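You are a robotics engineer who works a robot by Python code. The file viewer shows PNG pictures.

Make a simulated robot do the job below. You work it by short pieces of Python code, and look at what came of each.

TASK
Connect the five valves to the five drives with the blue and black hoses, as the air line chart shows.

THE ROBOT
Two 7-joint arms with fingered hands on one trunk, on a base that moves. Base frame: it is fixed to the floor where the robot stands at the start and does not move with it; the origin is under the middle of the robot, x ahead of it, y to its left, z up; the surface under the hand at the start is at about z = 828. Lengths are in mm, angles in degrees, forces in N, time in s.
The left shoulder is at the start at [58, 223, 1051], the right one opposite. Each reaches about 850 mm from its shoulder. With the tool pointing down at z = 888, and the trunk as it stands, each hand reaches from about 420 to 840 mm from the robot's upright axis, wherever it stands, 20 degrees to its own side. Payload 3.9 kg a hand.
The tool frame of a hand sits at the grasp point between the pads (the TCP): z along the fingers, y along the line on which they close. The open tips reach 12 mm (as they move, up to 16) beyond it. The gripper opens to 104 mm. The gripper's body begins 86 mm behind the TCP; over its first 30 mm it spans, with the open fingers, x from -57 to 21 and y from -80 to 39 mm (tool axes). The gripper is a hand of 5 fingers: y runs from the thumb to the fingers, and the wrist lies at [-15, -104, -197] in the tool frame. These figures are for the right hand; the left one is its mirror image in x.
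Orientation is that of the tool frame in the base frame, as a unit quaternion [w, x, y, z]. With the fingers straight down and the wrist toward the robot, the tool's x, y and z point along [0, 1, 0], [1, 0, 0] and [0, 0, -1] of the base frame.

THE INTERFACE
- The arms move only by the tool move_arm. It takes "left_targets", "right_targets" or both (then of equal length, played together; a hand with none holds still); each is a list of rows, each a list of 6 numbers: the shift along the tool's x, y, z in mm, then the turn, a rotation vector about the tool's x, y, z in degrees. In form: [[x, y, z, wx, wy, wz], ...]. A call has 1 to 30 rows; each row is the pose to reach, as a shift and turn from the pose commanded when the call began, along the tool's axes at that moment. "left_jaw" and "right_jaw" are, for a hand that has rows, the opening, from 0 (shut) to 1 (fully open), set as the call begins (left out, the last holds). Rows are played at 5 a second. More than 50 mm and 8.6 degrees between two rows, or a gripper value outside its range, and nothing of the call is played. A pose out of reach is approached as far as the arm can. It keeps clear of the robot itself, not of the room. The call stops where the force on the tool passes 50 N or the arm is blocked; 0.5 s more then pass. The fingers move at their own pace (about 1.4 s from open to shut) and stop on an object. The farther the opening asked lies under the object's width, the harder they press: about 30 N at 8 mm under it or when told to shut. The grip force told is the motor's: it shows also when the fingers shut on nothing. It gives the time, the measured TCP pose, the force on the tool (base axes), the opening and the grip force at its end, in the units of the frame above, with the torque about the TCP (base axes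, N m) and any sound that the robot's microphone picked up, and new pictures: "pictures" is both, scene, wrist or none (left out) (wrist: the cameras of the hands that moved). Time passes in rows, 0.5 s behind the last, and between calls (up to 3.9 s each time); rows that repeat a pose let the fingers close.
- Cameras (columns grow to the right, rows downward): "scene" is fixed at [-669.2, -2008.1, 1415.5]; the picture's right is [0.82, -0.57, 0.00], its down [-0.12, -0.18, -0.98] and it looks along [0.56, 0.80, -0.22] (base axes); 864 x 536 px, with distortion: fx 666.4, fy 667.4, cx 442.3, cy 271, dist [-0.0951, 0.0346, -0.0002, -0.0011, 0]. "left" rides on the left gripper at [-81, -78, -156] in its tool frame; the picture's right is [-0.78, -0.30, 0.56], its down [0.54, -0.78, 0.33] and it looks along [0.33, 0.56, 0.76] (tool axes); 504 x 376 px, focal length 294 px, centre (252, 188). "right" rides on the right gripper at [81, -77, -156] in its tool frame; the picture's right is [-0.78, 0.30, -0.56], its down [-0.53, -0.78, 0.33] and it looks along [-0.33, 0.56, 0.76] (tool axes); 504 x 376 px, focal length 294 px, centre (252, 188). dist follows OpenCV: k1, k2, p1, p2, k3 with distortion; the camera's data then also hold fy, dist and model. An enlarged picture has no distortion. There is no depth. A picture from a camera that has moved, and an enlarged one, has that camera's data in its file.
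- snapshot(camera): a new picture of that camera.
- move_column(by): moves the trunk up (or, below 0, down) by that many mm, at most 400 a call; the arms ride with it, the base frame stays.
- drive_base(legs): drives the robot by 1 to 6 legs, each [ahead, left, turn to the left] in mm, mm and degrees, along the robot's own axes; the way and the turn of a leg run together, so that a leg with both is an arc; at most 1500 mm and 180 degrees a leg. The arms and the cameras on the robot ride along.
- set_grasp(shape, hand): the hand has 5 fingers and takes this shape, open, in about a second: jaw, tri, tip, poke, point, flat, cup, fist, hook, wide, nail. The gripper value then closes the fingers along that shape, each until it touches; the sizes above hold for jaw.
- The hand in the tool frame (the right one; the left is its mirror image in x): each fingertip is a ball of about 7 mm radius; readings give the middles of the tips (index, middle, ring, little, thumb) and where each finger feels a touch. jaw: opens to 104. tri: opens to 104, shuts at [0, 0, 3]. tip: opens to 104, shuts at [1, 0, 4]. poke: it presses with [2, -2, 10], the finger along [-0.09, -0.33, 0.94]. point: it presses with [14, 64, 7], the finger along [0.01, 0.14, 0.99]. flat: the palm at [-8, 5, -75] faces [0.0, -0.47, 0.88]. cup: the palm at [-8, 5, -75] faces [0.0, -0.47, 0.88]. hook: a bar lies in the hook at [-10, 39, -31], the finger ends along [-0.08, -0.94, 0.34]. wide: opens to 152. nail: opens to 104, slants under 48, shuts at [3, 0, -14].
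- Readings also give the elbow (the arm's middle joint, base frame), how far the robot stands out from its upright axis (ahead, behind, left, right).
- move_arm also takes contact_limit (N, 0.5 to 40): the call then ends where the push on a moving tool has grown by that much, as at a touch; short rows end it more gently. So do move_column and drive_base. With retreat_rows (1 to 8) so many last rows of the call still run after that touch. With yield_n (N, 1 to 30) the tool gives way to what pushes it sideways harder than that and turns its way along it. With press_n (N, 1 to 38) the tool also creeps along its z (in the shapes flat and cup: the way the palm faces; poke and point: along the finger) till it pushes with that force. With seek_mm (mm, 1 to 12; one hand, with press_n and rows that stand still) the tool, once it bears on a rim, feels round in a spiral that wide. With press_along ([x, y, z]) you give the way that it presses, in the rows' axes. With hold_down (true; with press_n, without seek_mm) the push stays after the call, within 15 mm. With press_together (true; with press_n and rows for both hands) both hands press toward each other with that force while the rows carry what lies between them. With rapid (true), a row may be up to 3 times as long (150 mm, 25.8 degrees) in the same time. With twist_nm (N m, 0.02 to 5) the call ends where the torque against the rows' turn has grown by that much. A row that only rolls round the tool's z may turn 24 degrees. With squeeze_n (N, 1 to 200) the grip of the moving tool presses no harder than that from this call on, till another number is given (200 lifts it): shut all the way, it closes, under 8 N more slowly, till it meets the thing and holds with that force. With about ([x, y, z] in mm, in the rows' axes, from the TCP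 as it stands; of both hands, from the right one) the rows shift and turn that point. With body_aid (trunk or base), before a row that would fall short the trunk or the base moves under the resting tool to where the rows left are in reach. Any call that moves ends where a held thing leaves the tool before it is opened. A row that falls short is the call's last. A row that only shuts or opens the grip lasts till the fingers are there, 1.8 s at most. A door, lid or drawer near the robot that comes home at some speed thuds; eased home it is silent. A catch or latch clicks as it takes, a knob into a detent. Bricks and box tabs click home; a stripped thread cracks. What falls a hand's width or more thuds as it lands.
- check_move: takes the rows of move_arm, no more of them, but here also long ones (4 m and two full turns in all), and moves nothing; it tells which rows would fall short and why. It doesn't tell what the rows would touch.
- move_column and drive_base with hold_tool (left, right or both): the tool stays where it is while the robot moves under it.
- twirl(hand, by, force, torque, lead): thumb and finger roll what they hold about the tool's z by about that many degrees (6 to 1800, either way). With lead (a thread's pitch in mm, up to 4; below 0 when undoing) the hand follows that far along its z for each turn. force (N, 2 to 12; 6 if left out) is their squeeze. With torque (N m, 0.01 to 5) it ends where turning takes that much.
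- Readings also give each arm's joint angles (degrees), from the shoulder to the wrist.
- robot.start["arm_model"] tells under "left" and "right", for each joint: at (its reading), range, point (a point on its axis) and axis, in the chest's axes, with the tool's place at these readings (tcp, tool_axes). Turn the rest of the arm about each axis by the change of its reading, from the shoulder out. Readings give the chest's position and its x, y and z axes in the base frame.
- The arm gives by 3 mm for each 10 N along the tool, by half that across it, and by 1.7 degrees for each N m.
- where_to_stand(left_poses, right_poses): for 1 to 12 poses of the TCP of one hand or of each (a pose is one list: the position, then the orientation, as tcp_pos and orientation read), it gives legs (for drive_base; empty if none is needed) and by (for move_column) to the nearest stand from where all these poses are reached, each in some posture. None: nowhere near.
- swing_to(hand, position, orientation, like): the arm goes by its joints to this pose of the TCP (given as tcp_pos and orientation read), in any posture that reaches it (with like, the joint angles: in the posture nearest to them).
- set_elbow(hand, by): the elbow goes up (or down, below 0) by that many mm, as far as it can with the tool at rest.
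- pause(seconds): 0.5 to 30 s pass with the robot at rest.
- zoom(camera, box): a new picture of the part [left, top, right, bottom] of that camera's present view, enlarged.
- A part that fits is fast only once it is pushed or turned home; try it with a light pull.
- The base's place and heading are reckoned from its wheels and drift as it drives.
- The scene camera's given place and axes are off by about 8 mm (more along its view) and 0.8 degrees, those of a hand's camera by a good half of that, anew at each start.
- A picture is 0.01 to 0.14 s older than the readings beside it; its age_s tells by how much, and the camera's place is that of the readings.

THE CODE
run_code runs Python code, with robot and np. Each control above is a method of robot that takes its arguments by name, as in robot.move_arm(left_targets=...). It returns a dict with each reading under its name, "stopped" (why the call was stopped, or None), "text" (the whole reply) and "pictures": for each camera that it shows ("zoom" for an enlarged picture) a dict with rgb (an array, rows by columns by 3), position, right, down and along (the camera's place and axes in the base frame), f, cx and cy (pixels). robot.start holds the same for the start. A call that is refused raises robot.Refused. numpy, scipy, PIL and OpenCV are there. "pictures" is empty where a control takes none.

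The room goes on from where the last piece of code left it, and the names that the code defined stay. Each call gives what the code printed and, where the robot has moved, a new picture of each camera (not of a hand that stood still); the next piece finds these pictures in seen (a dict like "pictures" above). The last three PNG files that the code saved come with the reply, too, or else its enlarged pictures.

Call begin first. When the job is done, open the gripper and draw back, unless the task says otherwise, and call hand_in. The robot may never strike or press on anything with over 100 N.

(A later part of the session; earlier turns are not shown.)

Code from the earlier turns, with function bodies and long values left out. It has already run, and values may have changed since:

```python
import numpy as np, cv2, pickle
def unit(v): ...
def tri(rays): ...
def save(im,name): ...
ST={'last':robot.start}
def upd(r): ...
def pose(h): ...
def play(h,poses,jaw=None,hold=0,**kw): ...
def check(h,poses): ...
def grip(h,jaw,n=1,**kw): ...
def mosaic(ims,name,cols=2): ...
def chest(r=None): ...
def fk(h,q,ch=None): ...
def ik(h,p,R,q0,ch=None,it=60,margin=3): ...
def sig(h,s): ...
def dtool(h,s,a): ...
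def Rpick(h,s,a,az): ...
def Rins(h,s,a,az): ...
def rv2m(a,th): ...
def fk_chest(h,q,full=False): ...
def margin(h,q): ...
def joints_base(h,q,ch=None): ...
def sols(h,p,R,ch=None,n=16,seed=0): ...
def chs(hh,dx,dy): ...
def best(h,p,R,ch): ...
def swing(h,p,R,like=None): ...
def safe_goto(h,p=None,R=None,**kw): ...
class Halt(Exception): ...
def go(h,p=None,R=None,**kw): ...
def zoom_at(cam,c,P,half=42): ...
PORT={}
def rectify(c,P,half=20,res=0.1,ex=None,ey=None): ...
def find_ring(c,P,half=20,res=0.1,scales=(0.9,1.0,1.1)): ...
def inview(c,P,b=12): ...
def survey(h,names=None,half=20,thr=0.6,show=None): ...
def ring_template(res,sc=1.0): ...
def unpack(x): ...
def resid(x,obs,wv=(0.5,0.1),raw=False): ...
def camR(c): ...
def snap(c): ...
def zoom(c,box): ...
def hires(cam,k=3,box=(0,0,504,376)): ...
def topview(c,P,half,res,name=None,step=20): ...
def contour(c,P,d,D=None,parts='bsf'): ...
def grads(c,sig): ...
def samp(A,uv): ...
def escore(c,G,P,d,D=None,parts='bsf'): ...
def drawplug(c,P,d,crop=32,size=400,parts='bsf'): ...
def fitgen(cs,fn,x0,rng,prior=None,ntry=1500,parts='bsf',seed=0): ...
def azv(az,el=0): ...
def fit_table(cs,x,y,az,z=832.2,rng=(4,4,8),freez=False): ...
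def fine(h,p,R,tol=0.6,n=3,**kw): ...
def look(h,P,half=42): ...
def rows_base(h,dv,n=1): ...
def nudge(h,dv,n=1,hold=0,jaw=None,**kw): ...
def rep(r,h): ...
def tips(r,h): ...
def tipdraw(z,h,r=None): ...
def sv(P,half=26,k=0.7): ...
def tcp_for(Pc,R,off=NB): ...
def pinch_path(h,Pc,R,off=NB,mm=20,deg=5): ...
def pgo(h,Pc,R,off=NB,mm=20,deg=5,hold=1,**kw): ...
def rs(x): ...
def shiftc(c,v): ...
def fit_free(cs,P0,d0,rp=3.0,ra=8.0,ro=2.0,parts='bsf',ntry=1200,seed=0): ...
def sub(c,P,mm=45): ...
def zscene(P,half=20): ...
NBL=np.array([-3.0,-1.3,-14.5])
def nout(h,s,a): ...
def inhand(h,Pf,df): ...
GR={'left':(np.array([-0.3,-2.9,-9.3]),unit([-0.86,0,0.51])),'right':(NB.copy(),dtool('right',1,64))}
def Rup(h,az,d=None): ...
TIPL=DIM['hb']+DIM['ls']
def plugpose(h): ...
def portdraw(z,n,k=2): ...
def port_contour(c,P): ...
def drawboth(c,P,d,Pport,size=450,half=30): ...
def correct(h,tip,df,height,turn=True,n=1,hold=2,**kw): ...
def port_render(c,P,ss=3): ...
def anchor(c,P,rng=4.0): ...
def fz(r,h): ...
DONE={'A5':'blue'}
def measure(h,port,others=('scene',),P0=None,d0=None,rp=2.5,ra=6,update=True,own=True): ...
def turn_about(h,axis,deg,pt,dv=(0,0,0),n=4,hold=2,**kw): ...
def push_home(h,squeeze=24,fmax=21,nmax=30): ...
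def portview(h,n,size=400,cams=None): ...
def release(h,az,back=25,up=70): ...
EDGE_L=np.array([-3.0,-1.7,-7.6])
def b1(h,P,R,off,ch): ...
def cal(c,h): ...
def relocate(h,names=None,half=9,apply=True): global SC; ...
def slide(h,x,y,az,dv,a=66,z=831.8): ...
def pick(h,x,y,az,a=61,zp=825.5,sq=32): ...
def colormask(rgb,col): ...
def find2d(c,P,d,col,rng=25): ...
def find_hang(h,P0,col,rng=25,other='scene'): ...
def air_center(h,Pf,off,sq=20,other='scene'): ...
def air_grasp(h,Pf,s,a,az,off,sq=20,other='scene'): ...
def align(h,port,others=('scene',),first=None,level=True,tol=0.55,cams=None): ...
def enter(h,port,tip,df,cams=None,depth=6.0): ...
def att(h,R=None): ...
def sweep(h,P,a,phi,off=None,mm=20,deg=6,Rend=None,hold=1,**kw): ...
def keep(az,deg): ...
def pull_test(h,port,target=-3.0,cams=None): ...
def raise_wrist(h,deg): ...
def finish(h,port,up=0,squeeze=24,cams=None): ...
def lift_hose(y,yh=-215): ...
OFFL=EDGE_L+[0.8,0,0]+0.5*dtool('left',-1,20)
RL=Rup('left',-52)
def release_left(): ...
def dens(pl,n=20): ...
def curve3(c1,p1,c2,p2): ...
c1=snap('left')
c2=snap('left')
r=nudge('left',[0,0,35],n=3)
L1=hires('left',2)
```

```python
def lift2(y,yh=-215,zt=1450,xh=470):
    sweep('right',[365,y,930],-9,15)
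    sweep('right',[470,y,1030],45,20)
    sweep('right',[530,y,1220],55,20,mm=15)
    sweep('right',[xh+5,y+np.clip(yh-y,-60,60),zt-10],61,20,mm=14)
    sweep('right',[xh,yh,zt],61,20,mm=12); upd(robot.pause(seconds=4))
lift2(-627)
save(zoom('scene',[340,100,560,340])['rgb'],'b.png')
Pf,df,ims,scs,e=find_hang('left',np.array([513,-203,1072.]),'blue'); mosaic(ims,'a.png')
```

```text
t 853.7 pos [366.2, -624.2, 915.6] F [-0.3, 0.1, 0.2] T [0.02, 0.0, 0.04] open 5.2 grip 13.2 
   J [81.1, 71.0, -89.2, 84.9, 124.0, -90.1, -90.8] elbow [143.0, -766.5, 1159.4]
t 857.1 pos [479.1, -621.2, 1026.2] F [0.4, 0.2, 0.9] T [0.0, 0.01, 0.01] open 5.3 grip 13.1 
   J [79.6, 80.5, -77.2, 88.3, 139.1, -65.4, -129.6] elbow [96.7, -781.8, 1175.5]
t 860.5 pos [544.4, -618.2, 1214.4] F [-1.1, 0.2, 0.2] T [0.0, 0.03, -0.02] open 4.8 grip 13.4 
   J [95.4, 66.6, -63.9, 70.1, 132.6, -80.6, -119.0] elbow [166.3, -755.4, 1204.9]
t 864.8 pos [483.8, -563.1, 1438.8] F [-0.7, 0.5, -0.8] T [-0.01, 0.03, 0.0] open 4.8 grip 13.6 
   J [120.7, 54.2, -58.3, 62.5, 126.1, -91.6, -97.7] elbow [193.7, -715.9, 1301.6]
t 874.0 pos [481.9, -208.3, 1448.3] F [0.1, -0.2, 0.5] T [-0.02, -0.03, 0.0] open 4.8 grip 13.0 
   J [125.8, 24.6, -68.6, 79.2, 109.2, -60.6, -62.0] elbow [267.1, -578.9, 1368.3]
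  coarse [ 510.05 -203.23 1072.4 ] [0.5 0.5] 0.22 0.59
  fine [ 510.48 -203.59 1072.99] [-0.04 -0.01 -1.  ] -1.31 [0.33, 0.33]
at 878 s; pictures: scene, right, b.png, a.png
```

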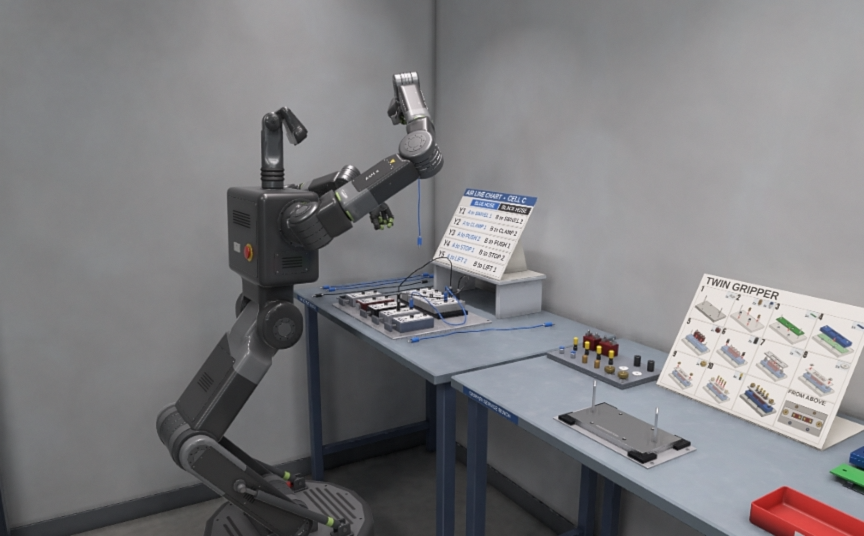

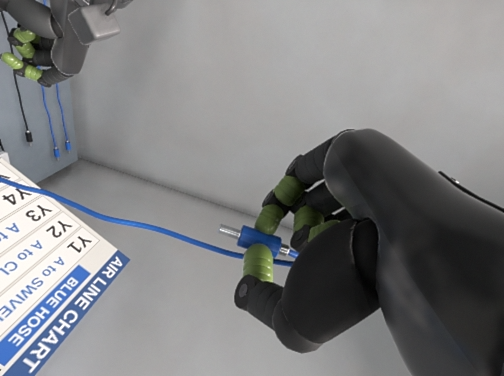

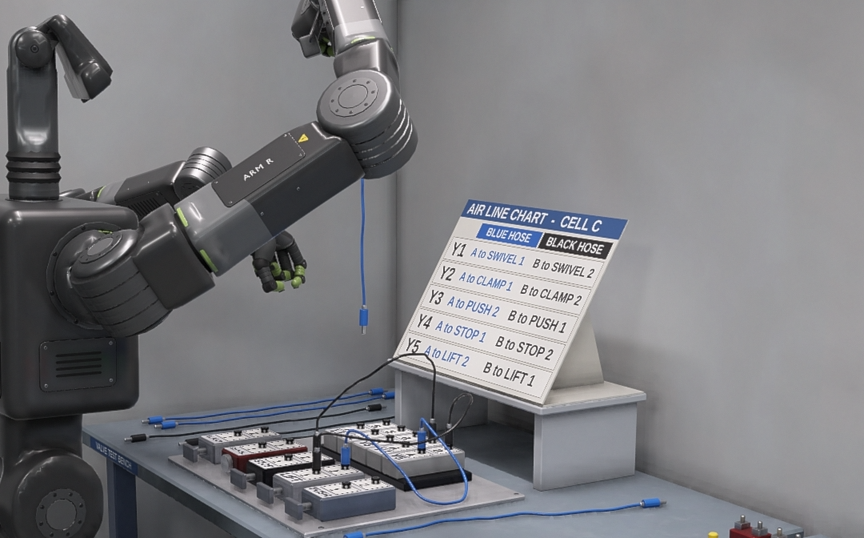

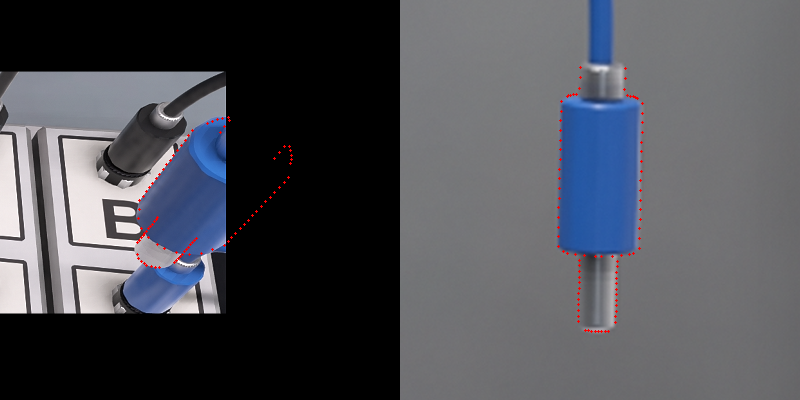

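```python
air_grasp('left',Pf,-1,20,-57,OFFL); print(GR['left'])
```

```text
t 879.9 pos [485.0, -167.1, 1068.6] F [0.4, 0.1, -0.4] T [0.0, 0.01, -0.03] open 32.4 grip 0.1 
   J [90.8, 31.3, -76.5, 116.4, 52.8, -101.7, 116.3] elbow [310.5, 139.9, 1186.2]
t 882.6 pos [512.6, -200.2, 1066.2] F [0.02, -0.25, -0.01] T [0.01, 0.01, 0.0] open 32.4 grip 0.1 
   J [90.7, 24.6, -77.3, 107.6, 50.8, -100.2, 114.7] elbow [326.4, 101.9, 1184.6]
   [ 511.86 -201.63 1072.42] [-0.02  0.01 -1.  ] -1.23 [0.44, 0.34]
   [ 511.9  -201.59 1072.35] [-0.02  0.01 -1.  ] -1.23 [0.44, 0.34]
   in tool [-0.33 -1.82 -5.72] [ 0.36 -0.01  0.93] a=21.1
   [ 512.24 -203.01 1071.99] [-0.01  0.02 -1.  ] -2.29 [0.4, 0.34]
   [ 513.34 -199.31 1075.57] [ 0.01  0.06 -1.  ] 1.05 [0.2, 0.12]
   [ 506.89 -199.72 1077.41] [ 0.04  0.06 -1.  ] -0.37 [0.26, 0.19]
   [ 506.48 -200.23 1077.49] [ 0.07  0.06 -1.  ] 0.16 [0.3, 0.18]
   in tool [  0.54  -4.99 -13.66] [0.36 0.08 0.93] a=21.2
   [ 503.78 -196.   1078.95] [-0.06  0.09 -0.99] -2.31 [0.17, 0.21]
   [ 503.33 -197.35 1075.48] [ 0.09  0.06 -0.99] -1.31 [0.3, 0.16]
   [ 503.36 -198.13 1078.08] [-0.01  0.09 -1.  ] -2.75 [0.28, 0.26]
   [ 503.79 -198.96 1078.61] [ 0.05  0.05 -1.  ] -0.45 [0.28, 0.15]
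   [ 500.99 -198.   1077.97] [-0.04  0.1  -0.99] -1.11 [0.19, 0.21]
   [ 502.38 -199.73 1079.93] [ 0.04  0.14 -0.99] -2.54 [0.23, 0.21]
   [ 500.3  -198.96 1075.93] [-0.1   0.03 -0.99] -1.71 [0.22, 0.17]
   [ 503.83 -199.34 1074.8 ] [ 0.07  0.03 -1.  ] 0.26 [0.3, 0.14]
   [ 504.08 -199.71 1074.84] [ 0.06  0.05 -1.  ] -0.64 [0.3, 0.14]
<string>:11: RuntimeWarning: invalid value encountered in sqrt
   [ 502.47 -198.58 1080.18] [ 0.22  0.3  -0.93] -1.86 [0.44, 0.1]
   in tool [ 0.48 -5.58 -9.12] [0.4  0.21 0.89] a=24.3
   [ 502.49 -197.73 1074.38] [ 0.05  0.02 -1.  ] 0.46 [0.3, 0.16]
   [ 502.98 -197.89 1074.19] [ 0.07  0.03 -1.  ] 0.45 [0.29, 0.15]
   in tool [ 2.47 -1.1  -3.65] [0.33 0.07 0.94] a=19.5
t 939.3 pos [504.4, -197.0, 1068.1] F [-0.05, -0.15, 0.11] T [-0.01, 0.0, 0.01] open 0.0 grip 5.5 
   tips [-2.9, 4.7, -12.4] [-1.5, -11.5, -14.7] touch [[-6.8, -0.2, -6.2], None, None, None, [-6.8, -6.6, -7.0]]
   [ 502.77 -197.55 1077.27] [ 0.03 -0.02 -1.  ] -2.24 [0.18, 0.22]
   in tool [-2.73 -1.67 -8.76] [0.31 0.01 0.95] a=18.0
Traceback (most recent call last):
  File "code122", line 1, in <module>
    air_grasp('left',Pf,-1,20,-57,OFFL); print(GR['left'])
    ~~~~~~~~~^^^^^^^^^^^^^^^^^^^^^^^^^^
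Halt: missed
at 939 s; pictures: scene, left, a.png
```

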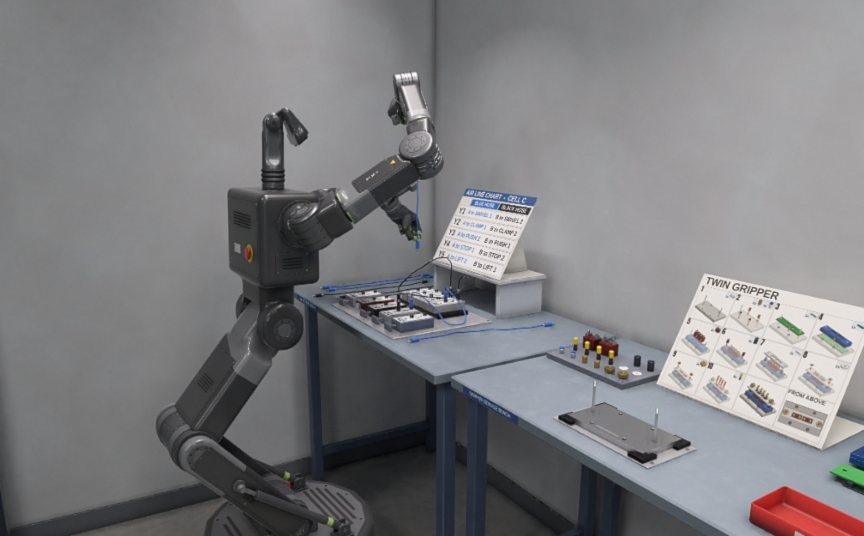

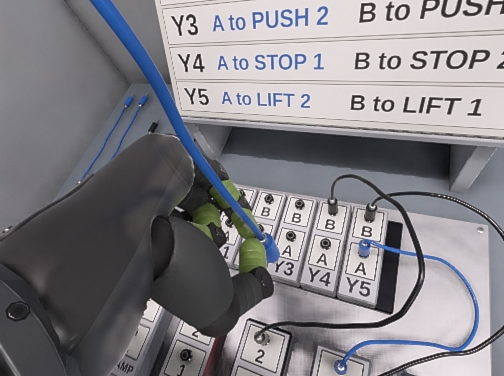

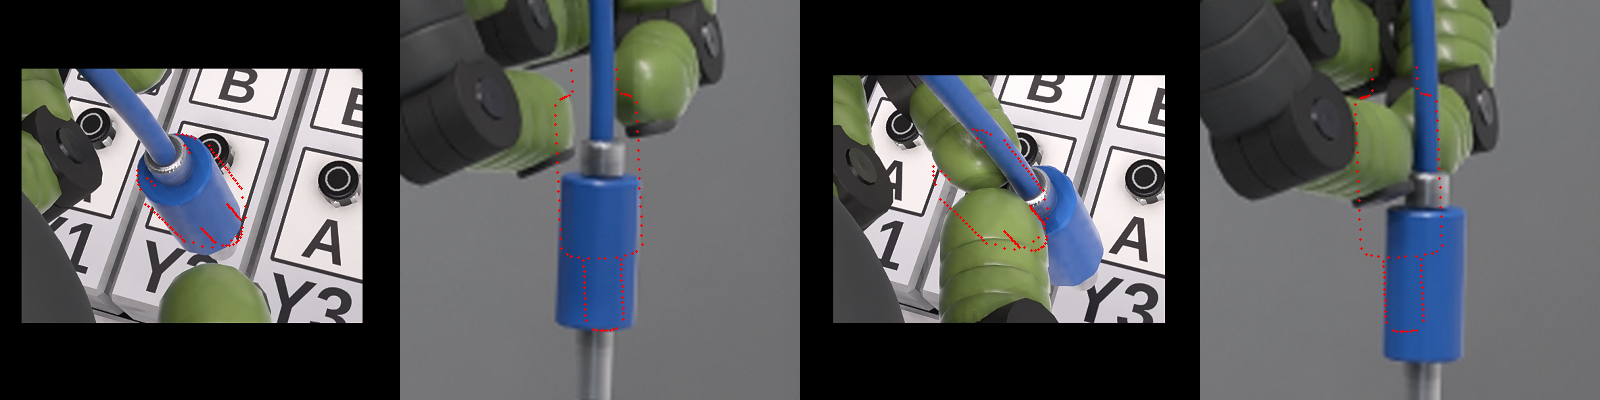

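```python
r=grip('left',0.31,n=4,squeeze_n=200); rep(r,'left'); rep(r,'right'); tips(r,'right')
P,d=plugpose('right'); z=look('right',P,70); save(z['rgb'],'b.png')
upd(robot.pause(seconds=3))
Pf,df,ims,scs,e=find_hang('left',np.array([505,-200,1062.]),'blue',rng=12); mosaic(ims,'a.png')
```

```text
t 941.1 pos [504.4, -197.0, 1068.1] F [0.08, 0.14, -0.01] T [0.01, -0.02, -0.01] open 32.7 grip 0.1 
t 941.1 pos [480.3, -210.2, 1448.2] F [-0.03, -0.19, -0.27] T [-0.03, 0.0, 0.04] open 4.4 grip 13.1 
   tips [4.2, 8.0, -12.6] [2.2, -11.6, -15.3] touch [[-0.1, 3.0, -7.5], None, None, None, [1.4, -7.9, -12.6]]
  coarse [ 507.07 -196.97 1060.9 ] [1.3 1.3] 0.46 0.63
  fine [ 508.3  -197.26 1060.86] [-0.03  0.01 -1.  ] -2.32 [0.39, 0.35]
at 944 s; pictures: scene, left, b.png, a.png
```

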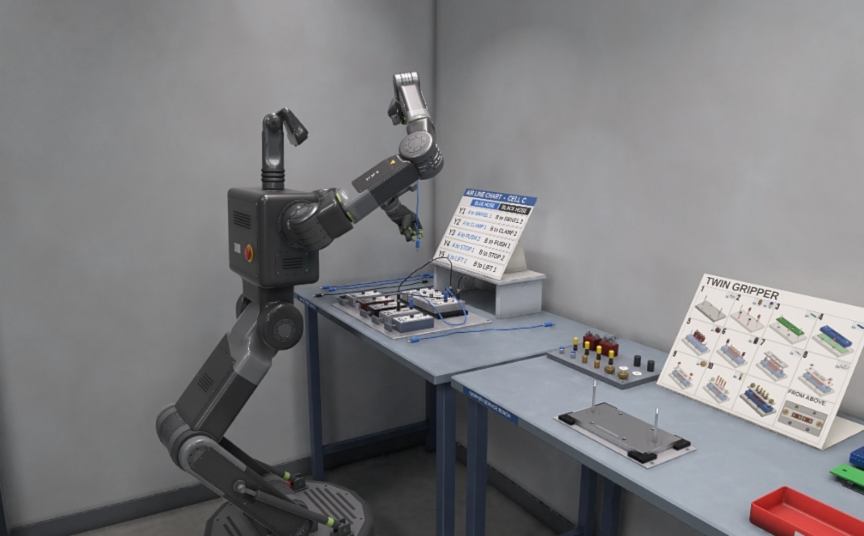

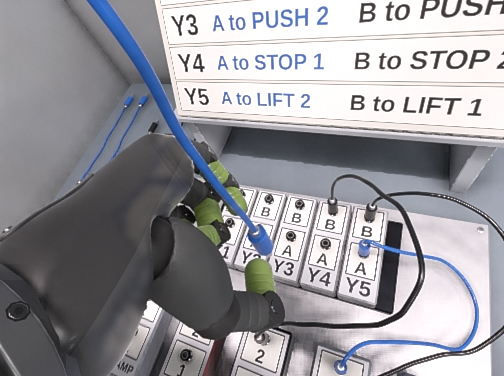

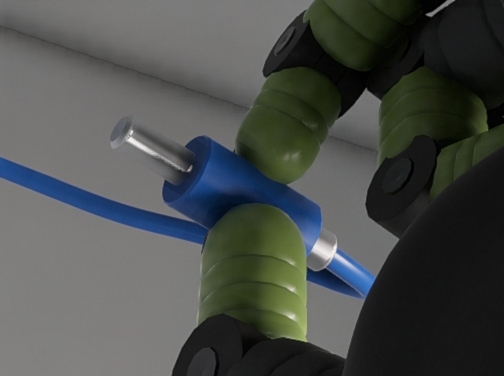

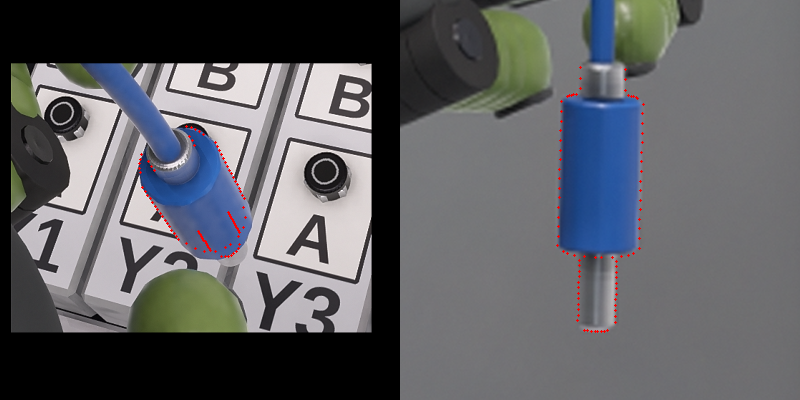

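```python
pgo('left',Pf,Rins('left',-1,20,-57),off=OFFL,mm=5,hold=3)
air_center('left',Pf,OFFL); print(GR['left'])
```

```text
t 945.6 pos [509.2, -196.4, 1052.8] F [0.06, -0.2, 0.18] T [-0.02, 0.01, 0.01] open 32.7 grip 0.1 
   J [89.1, 25.6, -78.9, 109.2, 49.2, -99.0, 116.0] elbow [325.1, 108.6, 1179.3]
   [ 507.21 -197.68 1061.58] [-0.01  0.02 -1.  ] -1.74 [0.42, 0.37]
   [ 507.12 -197.65 1061.56] [-0.01  0.02 -1.  ] -1.62 [0.42, 0.38]
   in tool [-2.92 -2.28 -8.26] [0.37 0.01 0.93] a=21.6
t 952.3 pos [509.2, -196.4, 1052.8] F [0.04, -0.04, 0.21] T [-0.04, 0.02, -0.02] open 5.3 grip 19.9 
   tips [-3.7, 10.1, -12.7] [-1.8, -11.9, -14.9] touch [[-1.8, 5.4, -9.1], None, None, None, [-3.0, -7.0, -10.1]]
   [ 508.36 -197.33 1061.26] [ 0.01  0.02 -1.  ] -1.54 [0.32, 0.32]
   in tool [-3.19 -1.22 -7.84] [0.35 0.02 0.94] a=20.5
(array([-3.19, -1.22, -7.84]), array([0.35, 0.02, 0.94]))
at 952 s; pictures: scene, left, a.png
```

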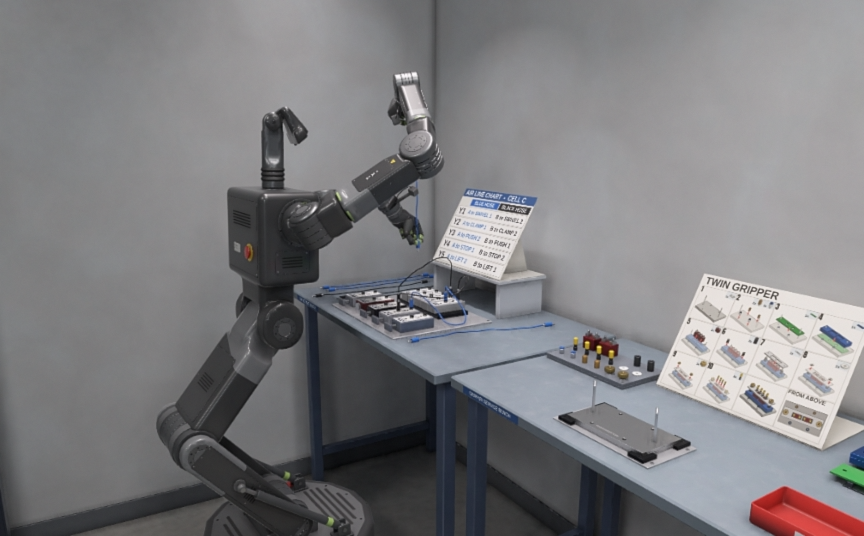

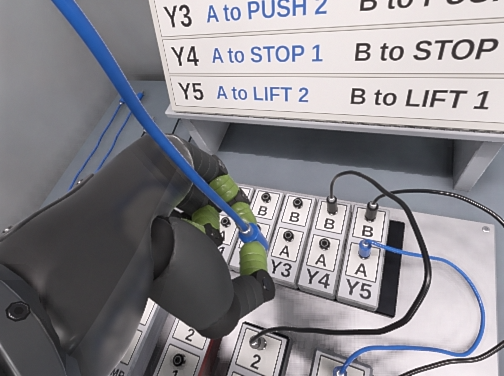

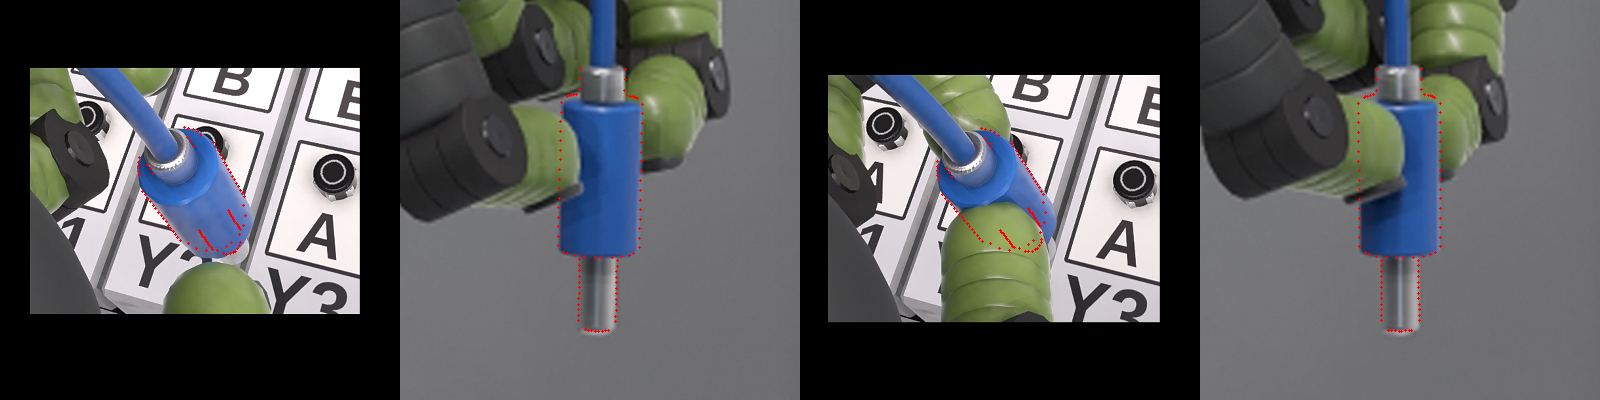

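```python
sweep('right',[450,-300,1320],61,20)
def fit_inhand(h,rng=30,a0=80,show=True):
    p,R=pose(h); o=GR[h][0]; z=look(h,p+R@o,60)
    fn=lambda t:(p+R@(np.array([t[0],t[1],t[2]])),R@unit(dtool(h,1,t[3])+[0,np.tan(np.radians(t[4])),0]))
    t0=np.array([o[0],o[1],o[2],a0,0]); sg=np.array([3,2,2,100,8])
    t,s=fitgen([z],fn,t0,(4,3,3,rng,8),prior=lambda t:0.02*np.sum(((t-t0)/sg)**2),ntry=1500)
    print('  inhand',t,round(s,2)); return t,drawplug(z,*fn(t))
t,im=fit_inhand('right'); save(im,'a.png'); tips(ST['last'],'right')
```

```text
t 955.4 pos [462.9, -292.5, 1317.0] F [0.5, 0.7, 0.5] T [0.01, 0.02, 0.03] open 4.6 grip 13.4 
   J [112.3, 47.1, -69.8, 108.6, 105.5, -51.2, -59.8] elbow [237.5, -685.9, 1282.7]
  inhand [  4.37  -2.56 -10.71  94.4   -6.5 ] 0.27
   tips [7.7, 7.1, -13.4] [3.0, -13.6, -13.4] touch [[4.4, 2.4, -8.6], None, None, None, [5.9, -8.2, -10.7]]
at 955 s; pictures: scene, right, a.png
```

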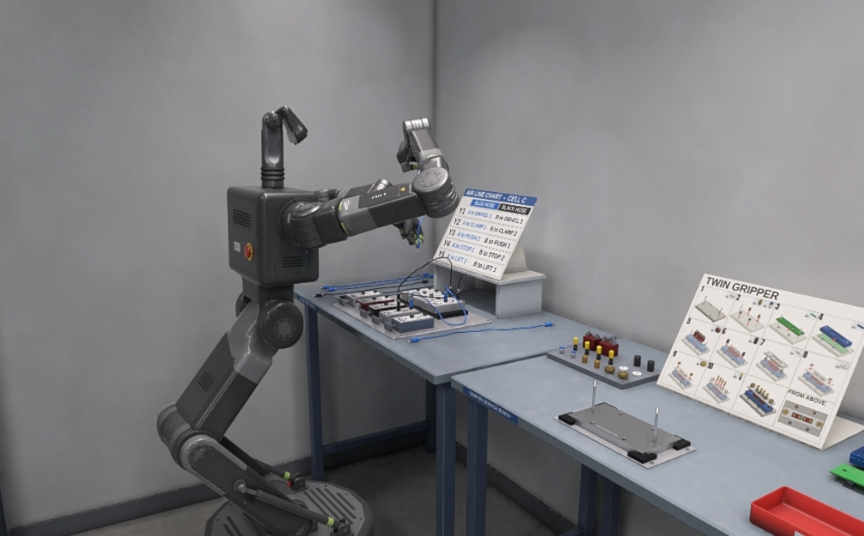

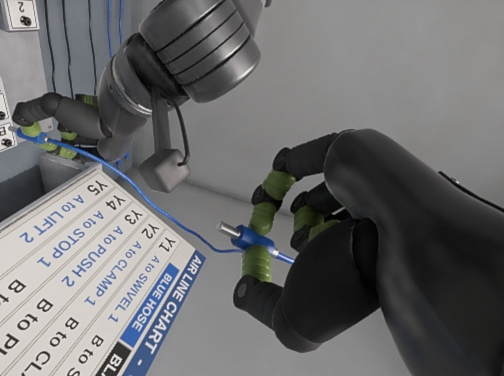

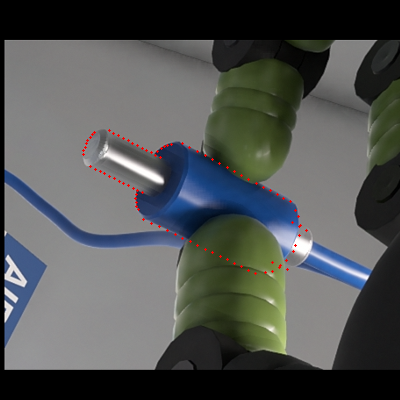

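```python
GR['right']=(np.array([4.4,-2.5,-10.7]),dtool('right',1,98))
def valve_approach(v,rp=(-125,-90,300),az=-52,others=('scene',)):
    global RL
    RL=Rup('left',az); Pv=PORT[v]
    pgo('left',Pv+[0,45,150],RL,off=GR['left'][0])
    sweep('right',Pv+np.array(rp)+[0,0,50],61,15)
    pgo('left',Pv+[5,30,90],RL,off=GR['left'][0],mm=12,contact_limit=4)
    sweep('right',Pv+np.array(rp),61,15)
    pgo('left',Pv+[10,12,TIPL+18],RL,off=GR['left'][0],mm=10,contact_limit=4)
    pgo('left',Pv+[0,0,TIPL+8],RL,off=GR['left'][0],mm=5,hold=2,contact_limit=4)
    m=measure('left',v,others=others,rp=3.5,ra=8); mosaic(m[2]+portview('left',v,450,cams=('left','scene','right')),'a.png',3); return m
m=valve_approach('A4',others=('scene','right'))
```

```text
t 956.7 pos [574.3, -174.7, 1018.6] F [0.0, 0.1, -0.1] T [-0.03, -0.01, 0.0] open 5.3 grip 20.1 
   J [85.3, 25.3, -80.0, 96.4, 44.6, -90.9, 111.6] elbow [322.3, 107.7, 1160.8]
t 958.1 pos [456.1, -304.0, 1226.6] F [-0.3, -0.4, -0.7] T [0.03, -0.01, -0.03] open 4.7 grip 14.1 
   J [105.5, 54.4, -76.3, 123.1, 87.2, -42.0, -46.8] elbow [217.8, -715.7, 1244.6]
t 961.6 pos [580.1, -189.7, 960.8] F [0.6, -0.8, 0.2] T [0.0, 0.05, 0.01] open 5.1 grip 19.7 
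   J [80.5, 22.4, -83.6, 92.8, 39.7, -86.8, 115.1] elbow [322.6, 89.5, 1132.1]
t 962.6 pos [460.6, -305.2, 1176.4] F [-0.7, 0.2, 0.0] T [0.03, -0.04, -0.01] open 4.3 grip 13.5 
   J [99.2, 56.1, -78.7, 126.1, 79.0, -37.6, -44.6] elbow [216.2, -720.6, 1220.4]
t 966.4 pos [583.6, -206.7, 913.9] F [0.7, 0.4, 0.0] T [0.01, 0.03, -0.03] open 5.2 grip 19.8 
   J [77.0, 19.1, -86.7, 88.3, 35.9, -82.9, 117.5] elbow [323.6, 74.5, 1110.8]
t 967.8 pos [572.6, -221.3, 904.2] F [-0.49, 0.4, -0.03] T [-0.02, 0.0, 0.0] open 5.2 grip 19.9 
   J [75.7, 17.5, -87.0, 88.4, 34.8, -83.7, 119.3] elbow [323.6, 64.9, 1105.0]
  meas tip [-3.61 -4.62  8.69] dir [-0.04 -0.11 -0.99] off 0.09 [0.3, 0.39, 0.3] anch [(0.5, array([ 1.4, -1.5, -0.1])), (0.86, array([-0. ,  0.1,  0.3])), (0.76, array([1.2, 0.7, 1.5]))] | tool [-4.14 -2.35 -6.3 ] a=17.0
at 968 s; pictures: scene, right, left, a.png
```

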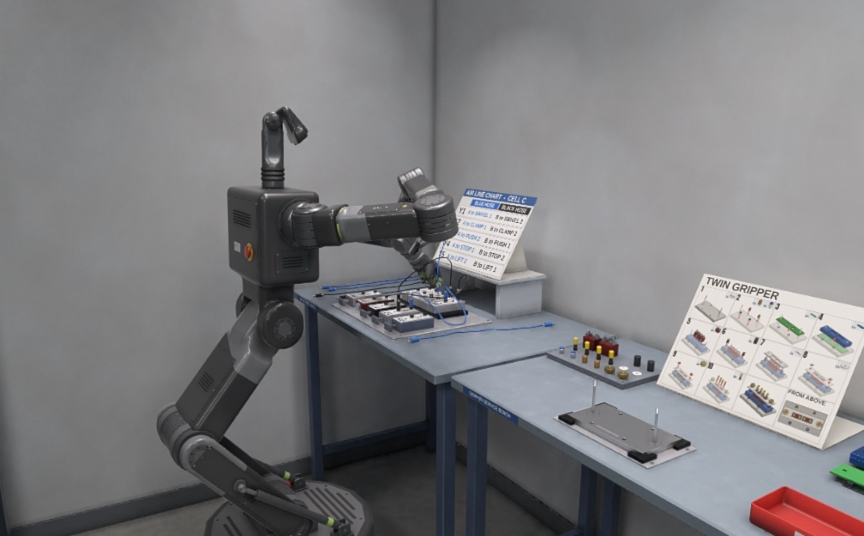

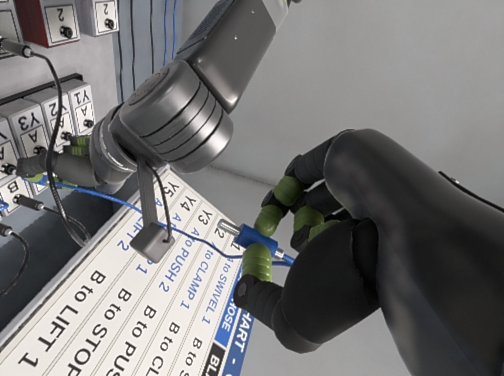

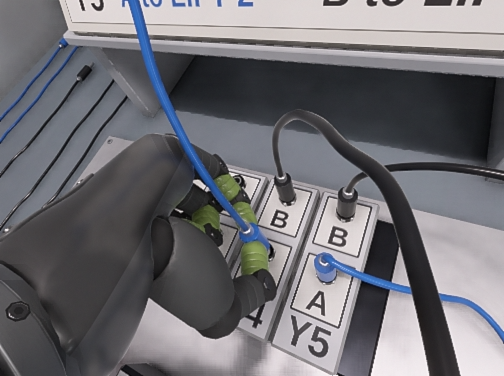

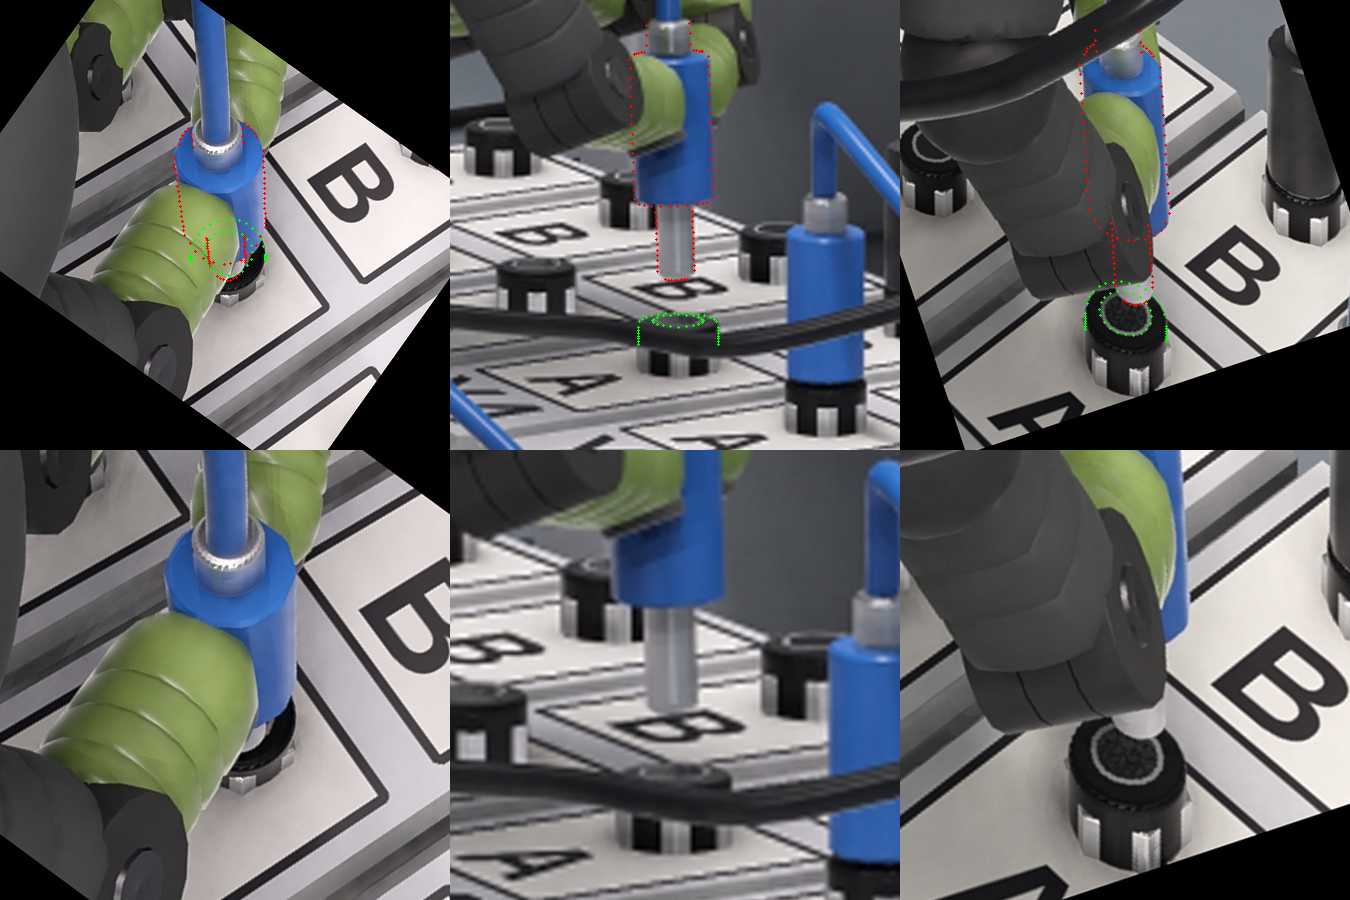

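```python
r=correct('left',m[0]*[0.9,0.9,1],unit(m[1]*[0.7,0.7,1]),3.5,turn=True,n=2,contact_limit=4); rep(r,'left')
m=measure('left','A4',others=('scene','right'),rp=2,ra=5); mosaic(m[2]+portview('left','A4',450,cams=('left','scene','right')),'a.png',3)
```

```text
t 968.8 pos [575.7, -217.9, 897.9] F [0.07, -0.07, 0.49] T [-0.01, -0.02, -0.01] open 5.2 grip 20.5 
  meas tip [-0.72  0.02  4.09] dir [-0.01 -0.02 -1.  ] off 0.09 [0.25, 0.38, 0.23] anch [(0.65, array([ 1.7, -0.5,  0.3])), (0.87, array([-0. ,  0.1,  0.3])), (0.83, array([1.2, 0.7, 1.5]))] | tool [-4.23 -2.27 -8.93] a=17.2
at 969 s; pictures: scene, left, a.png
```

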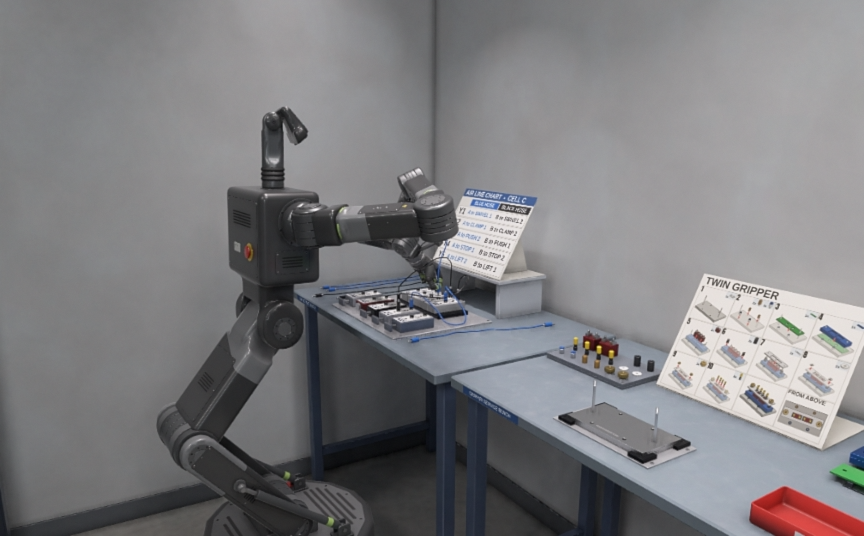

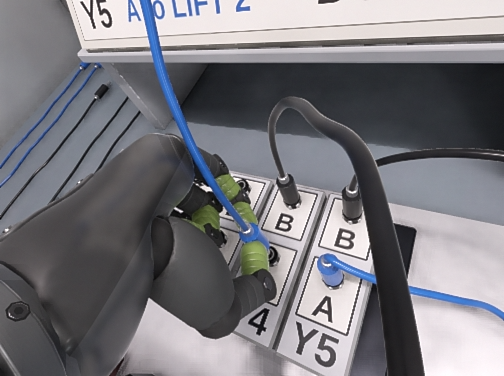

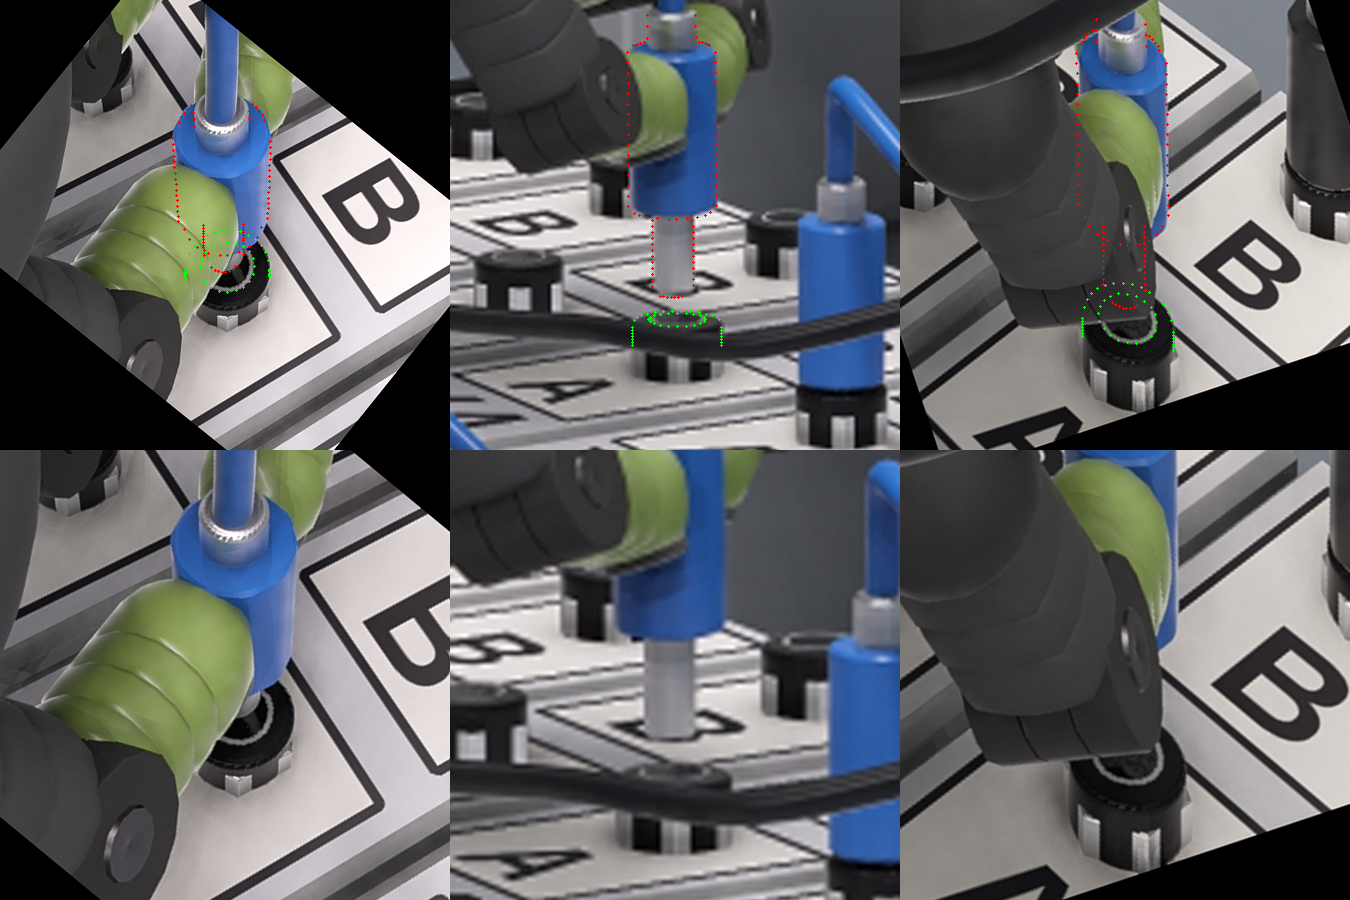

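```python
ims=enter('left','A4',m[0],m[1],cams=('left','scene','right')); mosaic(ims,'a.png',3)
```

```text
enter -2.1:-0.3,0.1,-0.2 | -0.1:0.0,-0.1,0.2 | 1.9:-0.4,-0.2,0.9 | 3.9:-0.9,-0.2,1.7 | 5.9:-0.0,0.2,2.9
   tips [-3.7, 9.0, -12.6] [-3.0, -13.0, -14.5] touch [[-2.4, 4.9, -8.5], None, None, None, [-1.9, -7.2, -9.8]]
at 973 s; pictures: scene, left, a.png
```

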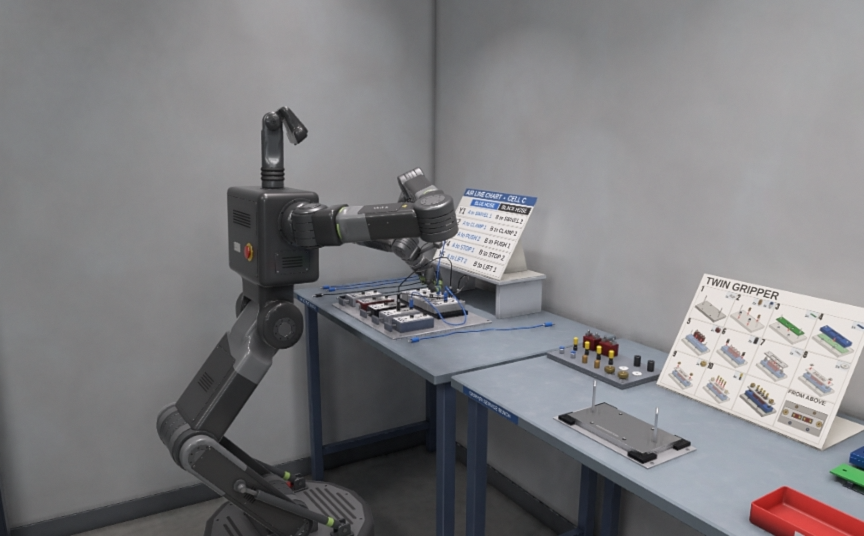

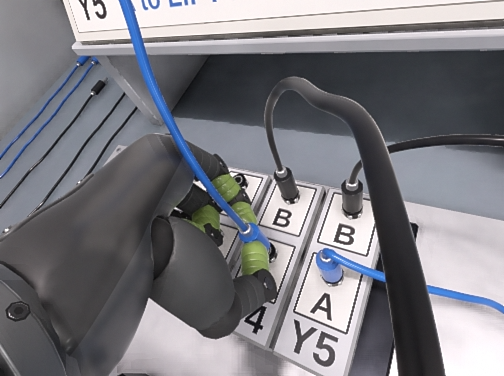

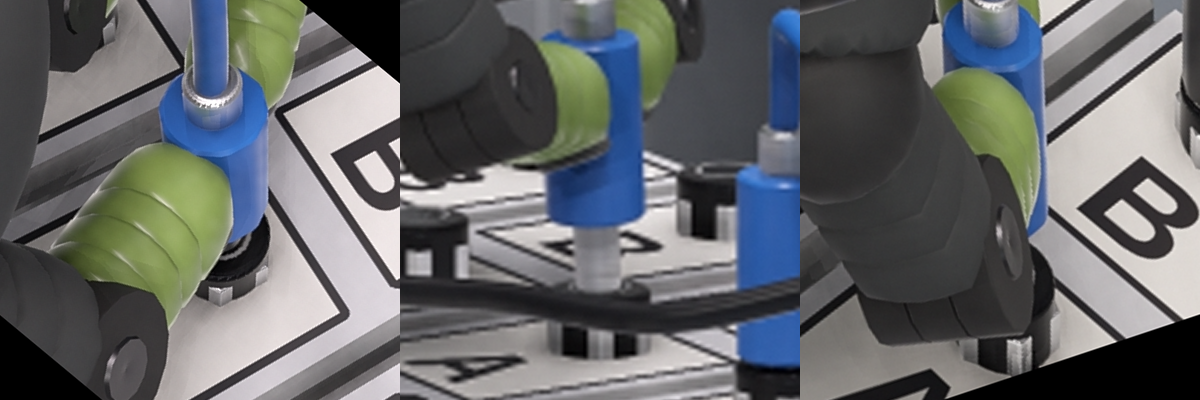

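```python
sn=push_home('left',22); print(sn); mosaic(portview('left','A4',cams=('left','scene','right')),'a.png',3)
```

```text
push 888.4/-0.4,0.5,4.2/5.8 | 887.4/-0.2,-0.2,4.4/5.8 | 887.7/-0.9,0.1,7.0/6.2 | 885.2/-0.7,0.8,8.2/6.7 | 885.3/-0.1,0.6,10.5/7.0 | 884.8/0.3,0.7,12.8/7.0 | 880.9/0.5,0.6,11.5/7.1 | heard: snap | 880.2/-0.1,0.0,10.0/7.1 | 880.0/0.9,-0.7,11.3/7.1 | 879.8/-0.3,-0.5,14.5/7.0
   tips [-2.9, 9.1, -14.6] [-4.1, -13.1, -15.5] touch [[-0.6, 4.2, -10.1], None, None, None, [-2.0, -8.5, -8.8]]
True
at 981 s; pictures: scene, left, a.png
```

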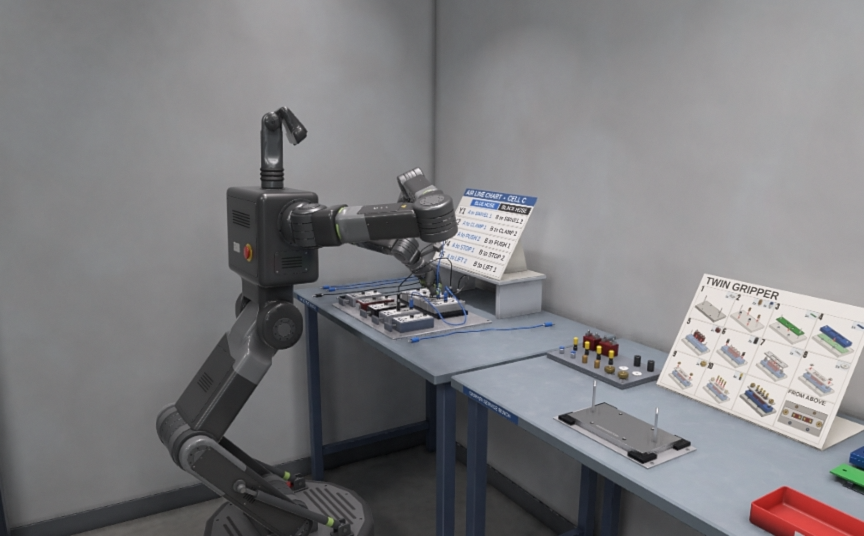

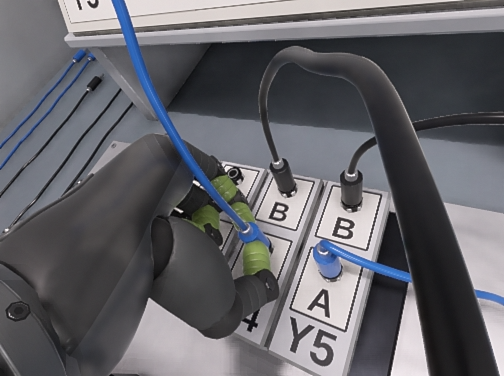

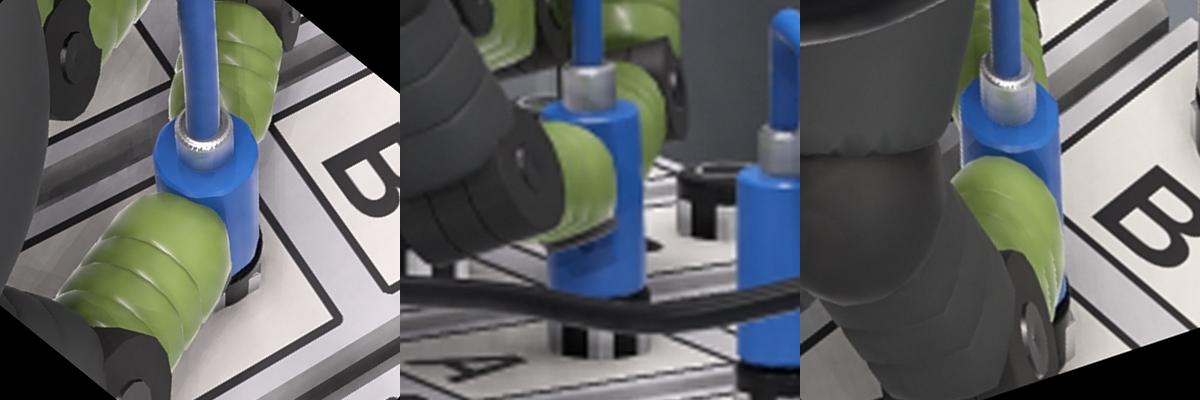

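```python
release_left(); DONE['A4']='blue'
sweep('left',[520,-20,1040],0,40,off=NBL); sweep('left',[460,70,1000],57,-60,off=NBL,jaw=0.3)
t,im=fit_inhand('right',a0=95)
mosaic(portview('left','A4',cams=('scene','right'))+[im],'a.png',3)
```

```text
t 983.6 pos [577.0, -218.6, 880.1] F [0.1, 0.06, 0.54] T [-0.04, 0.01, 0.02] open 16.8 grip 0.1 
t 985.1 pos [571.4, -197.4, 884.6] F [1.5, 0.0, 0.6] T [0.02, 0.02, -0.02] open 16.8 grip 0.1 
t 986.7 pos [545.2, -144.8, 954.1] F [0.7, -0.7, 0.0] T [-0.03, 0.03, -0.03] open 16.8 grip 0.1 
t 990.8 pos [524.2, -19.0, 1025.0] F [0.4, 0.1, 0.1] T [0.0, -0.02, -0.02] open 16.8 grip 0.1 
   J [88.3, 55.6, -80.2, 94.8, 96.3, -60.5, -12.5] elbow [217.4, 243.0, 1185.4]
t 995.4 pos [463.7, 56.8, 995.6] F [-0.1, -0.6, -0.4] T [0.0, 0.02, -0.01] open 30.3 grip 0.0 
   J [65.2, 62.4, -63.2, 72.7, 142.0, -93.6, -161.2] elbow [171.0, 265.6, 1123.5]
  inhand [ 7.12 -2.12 -8.99 89.46 -2.27] 0.46
at 995 s; pictures: scene, left, a.png
```

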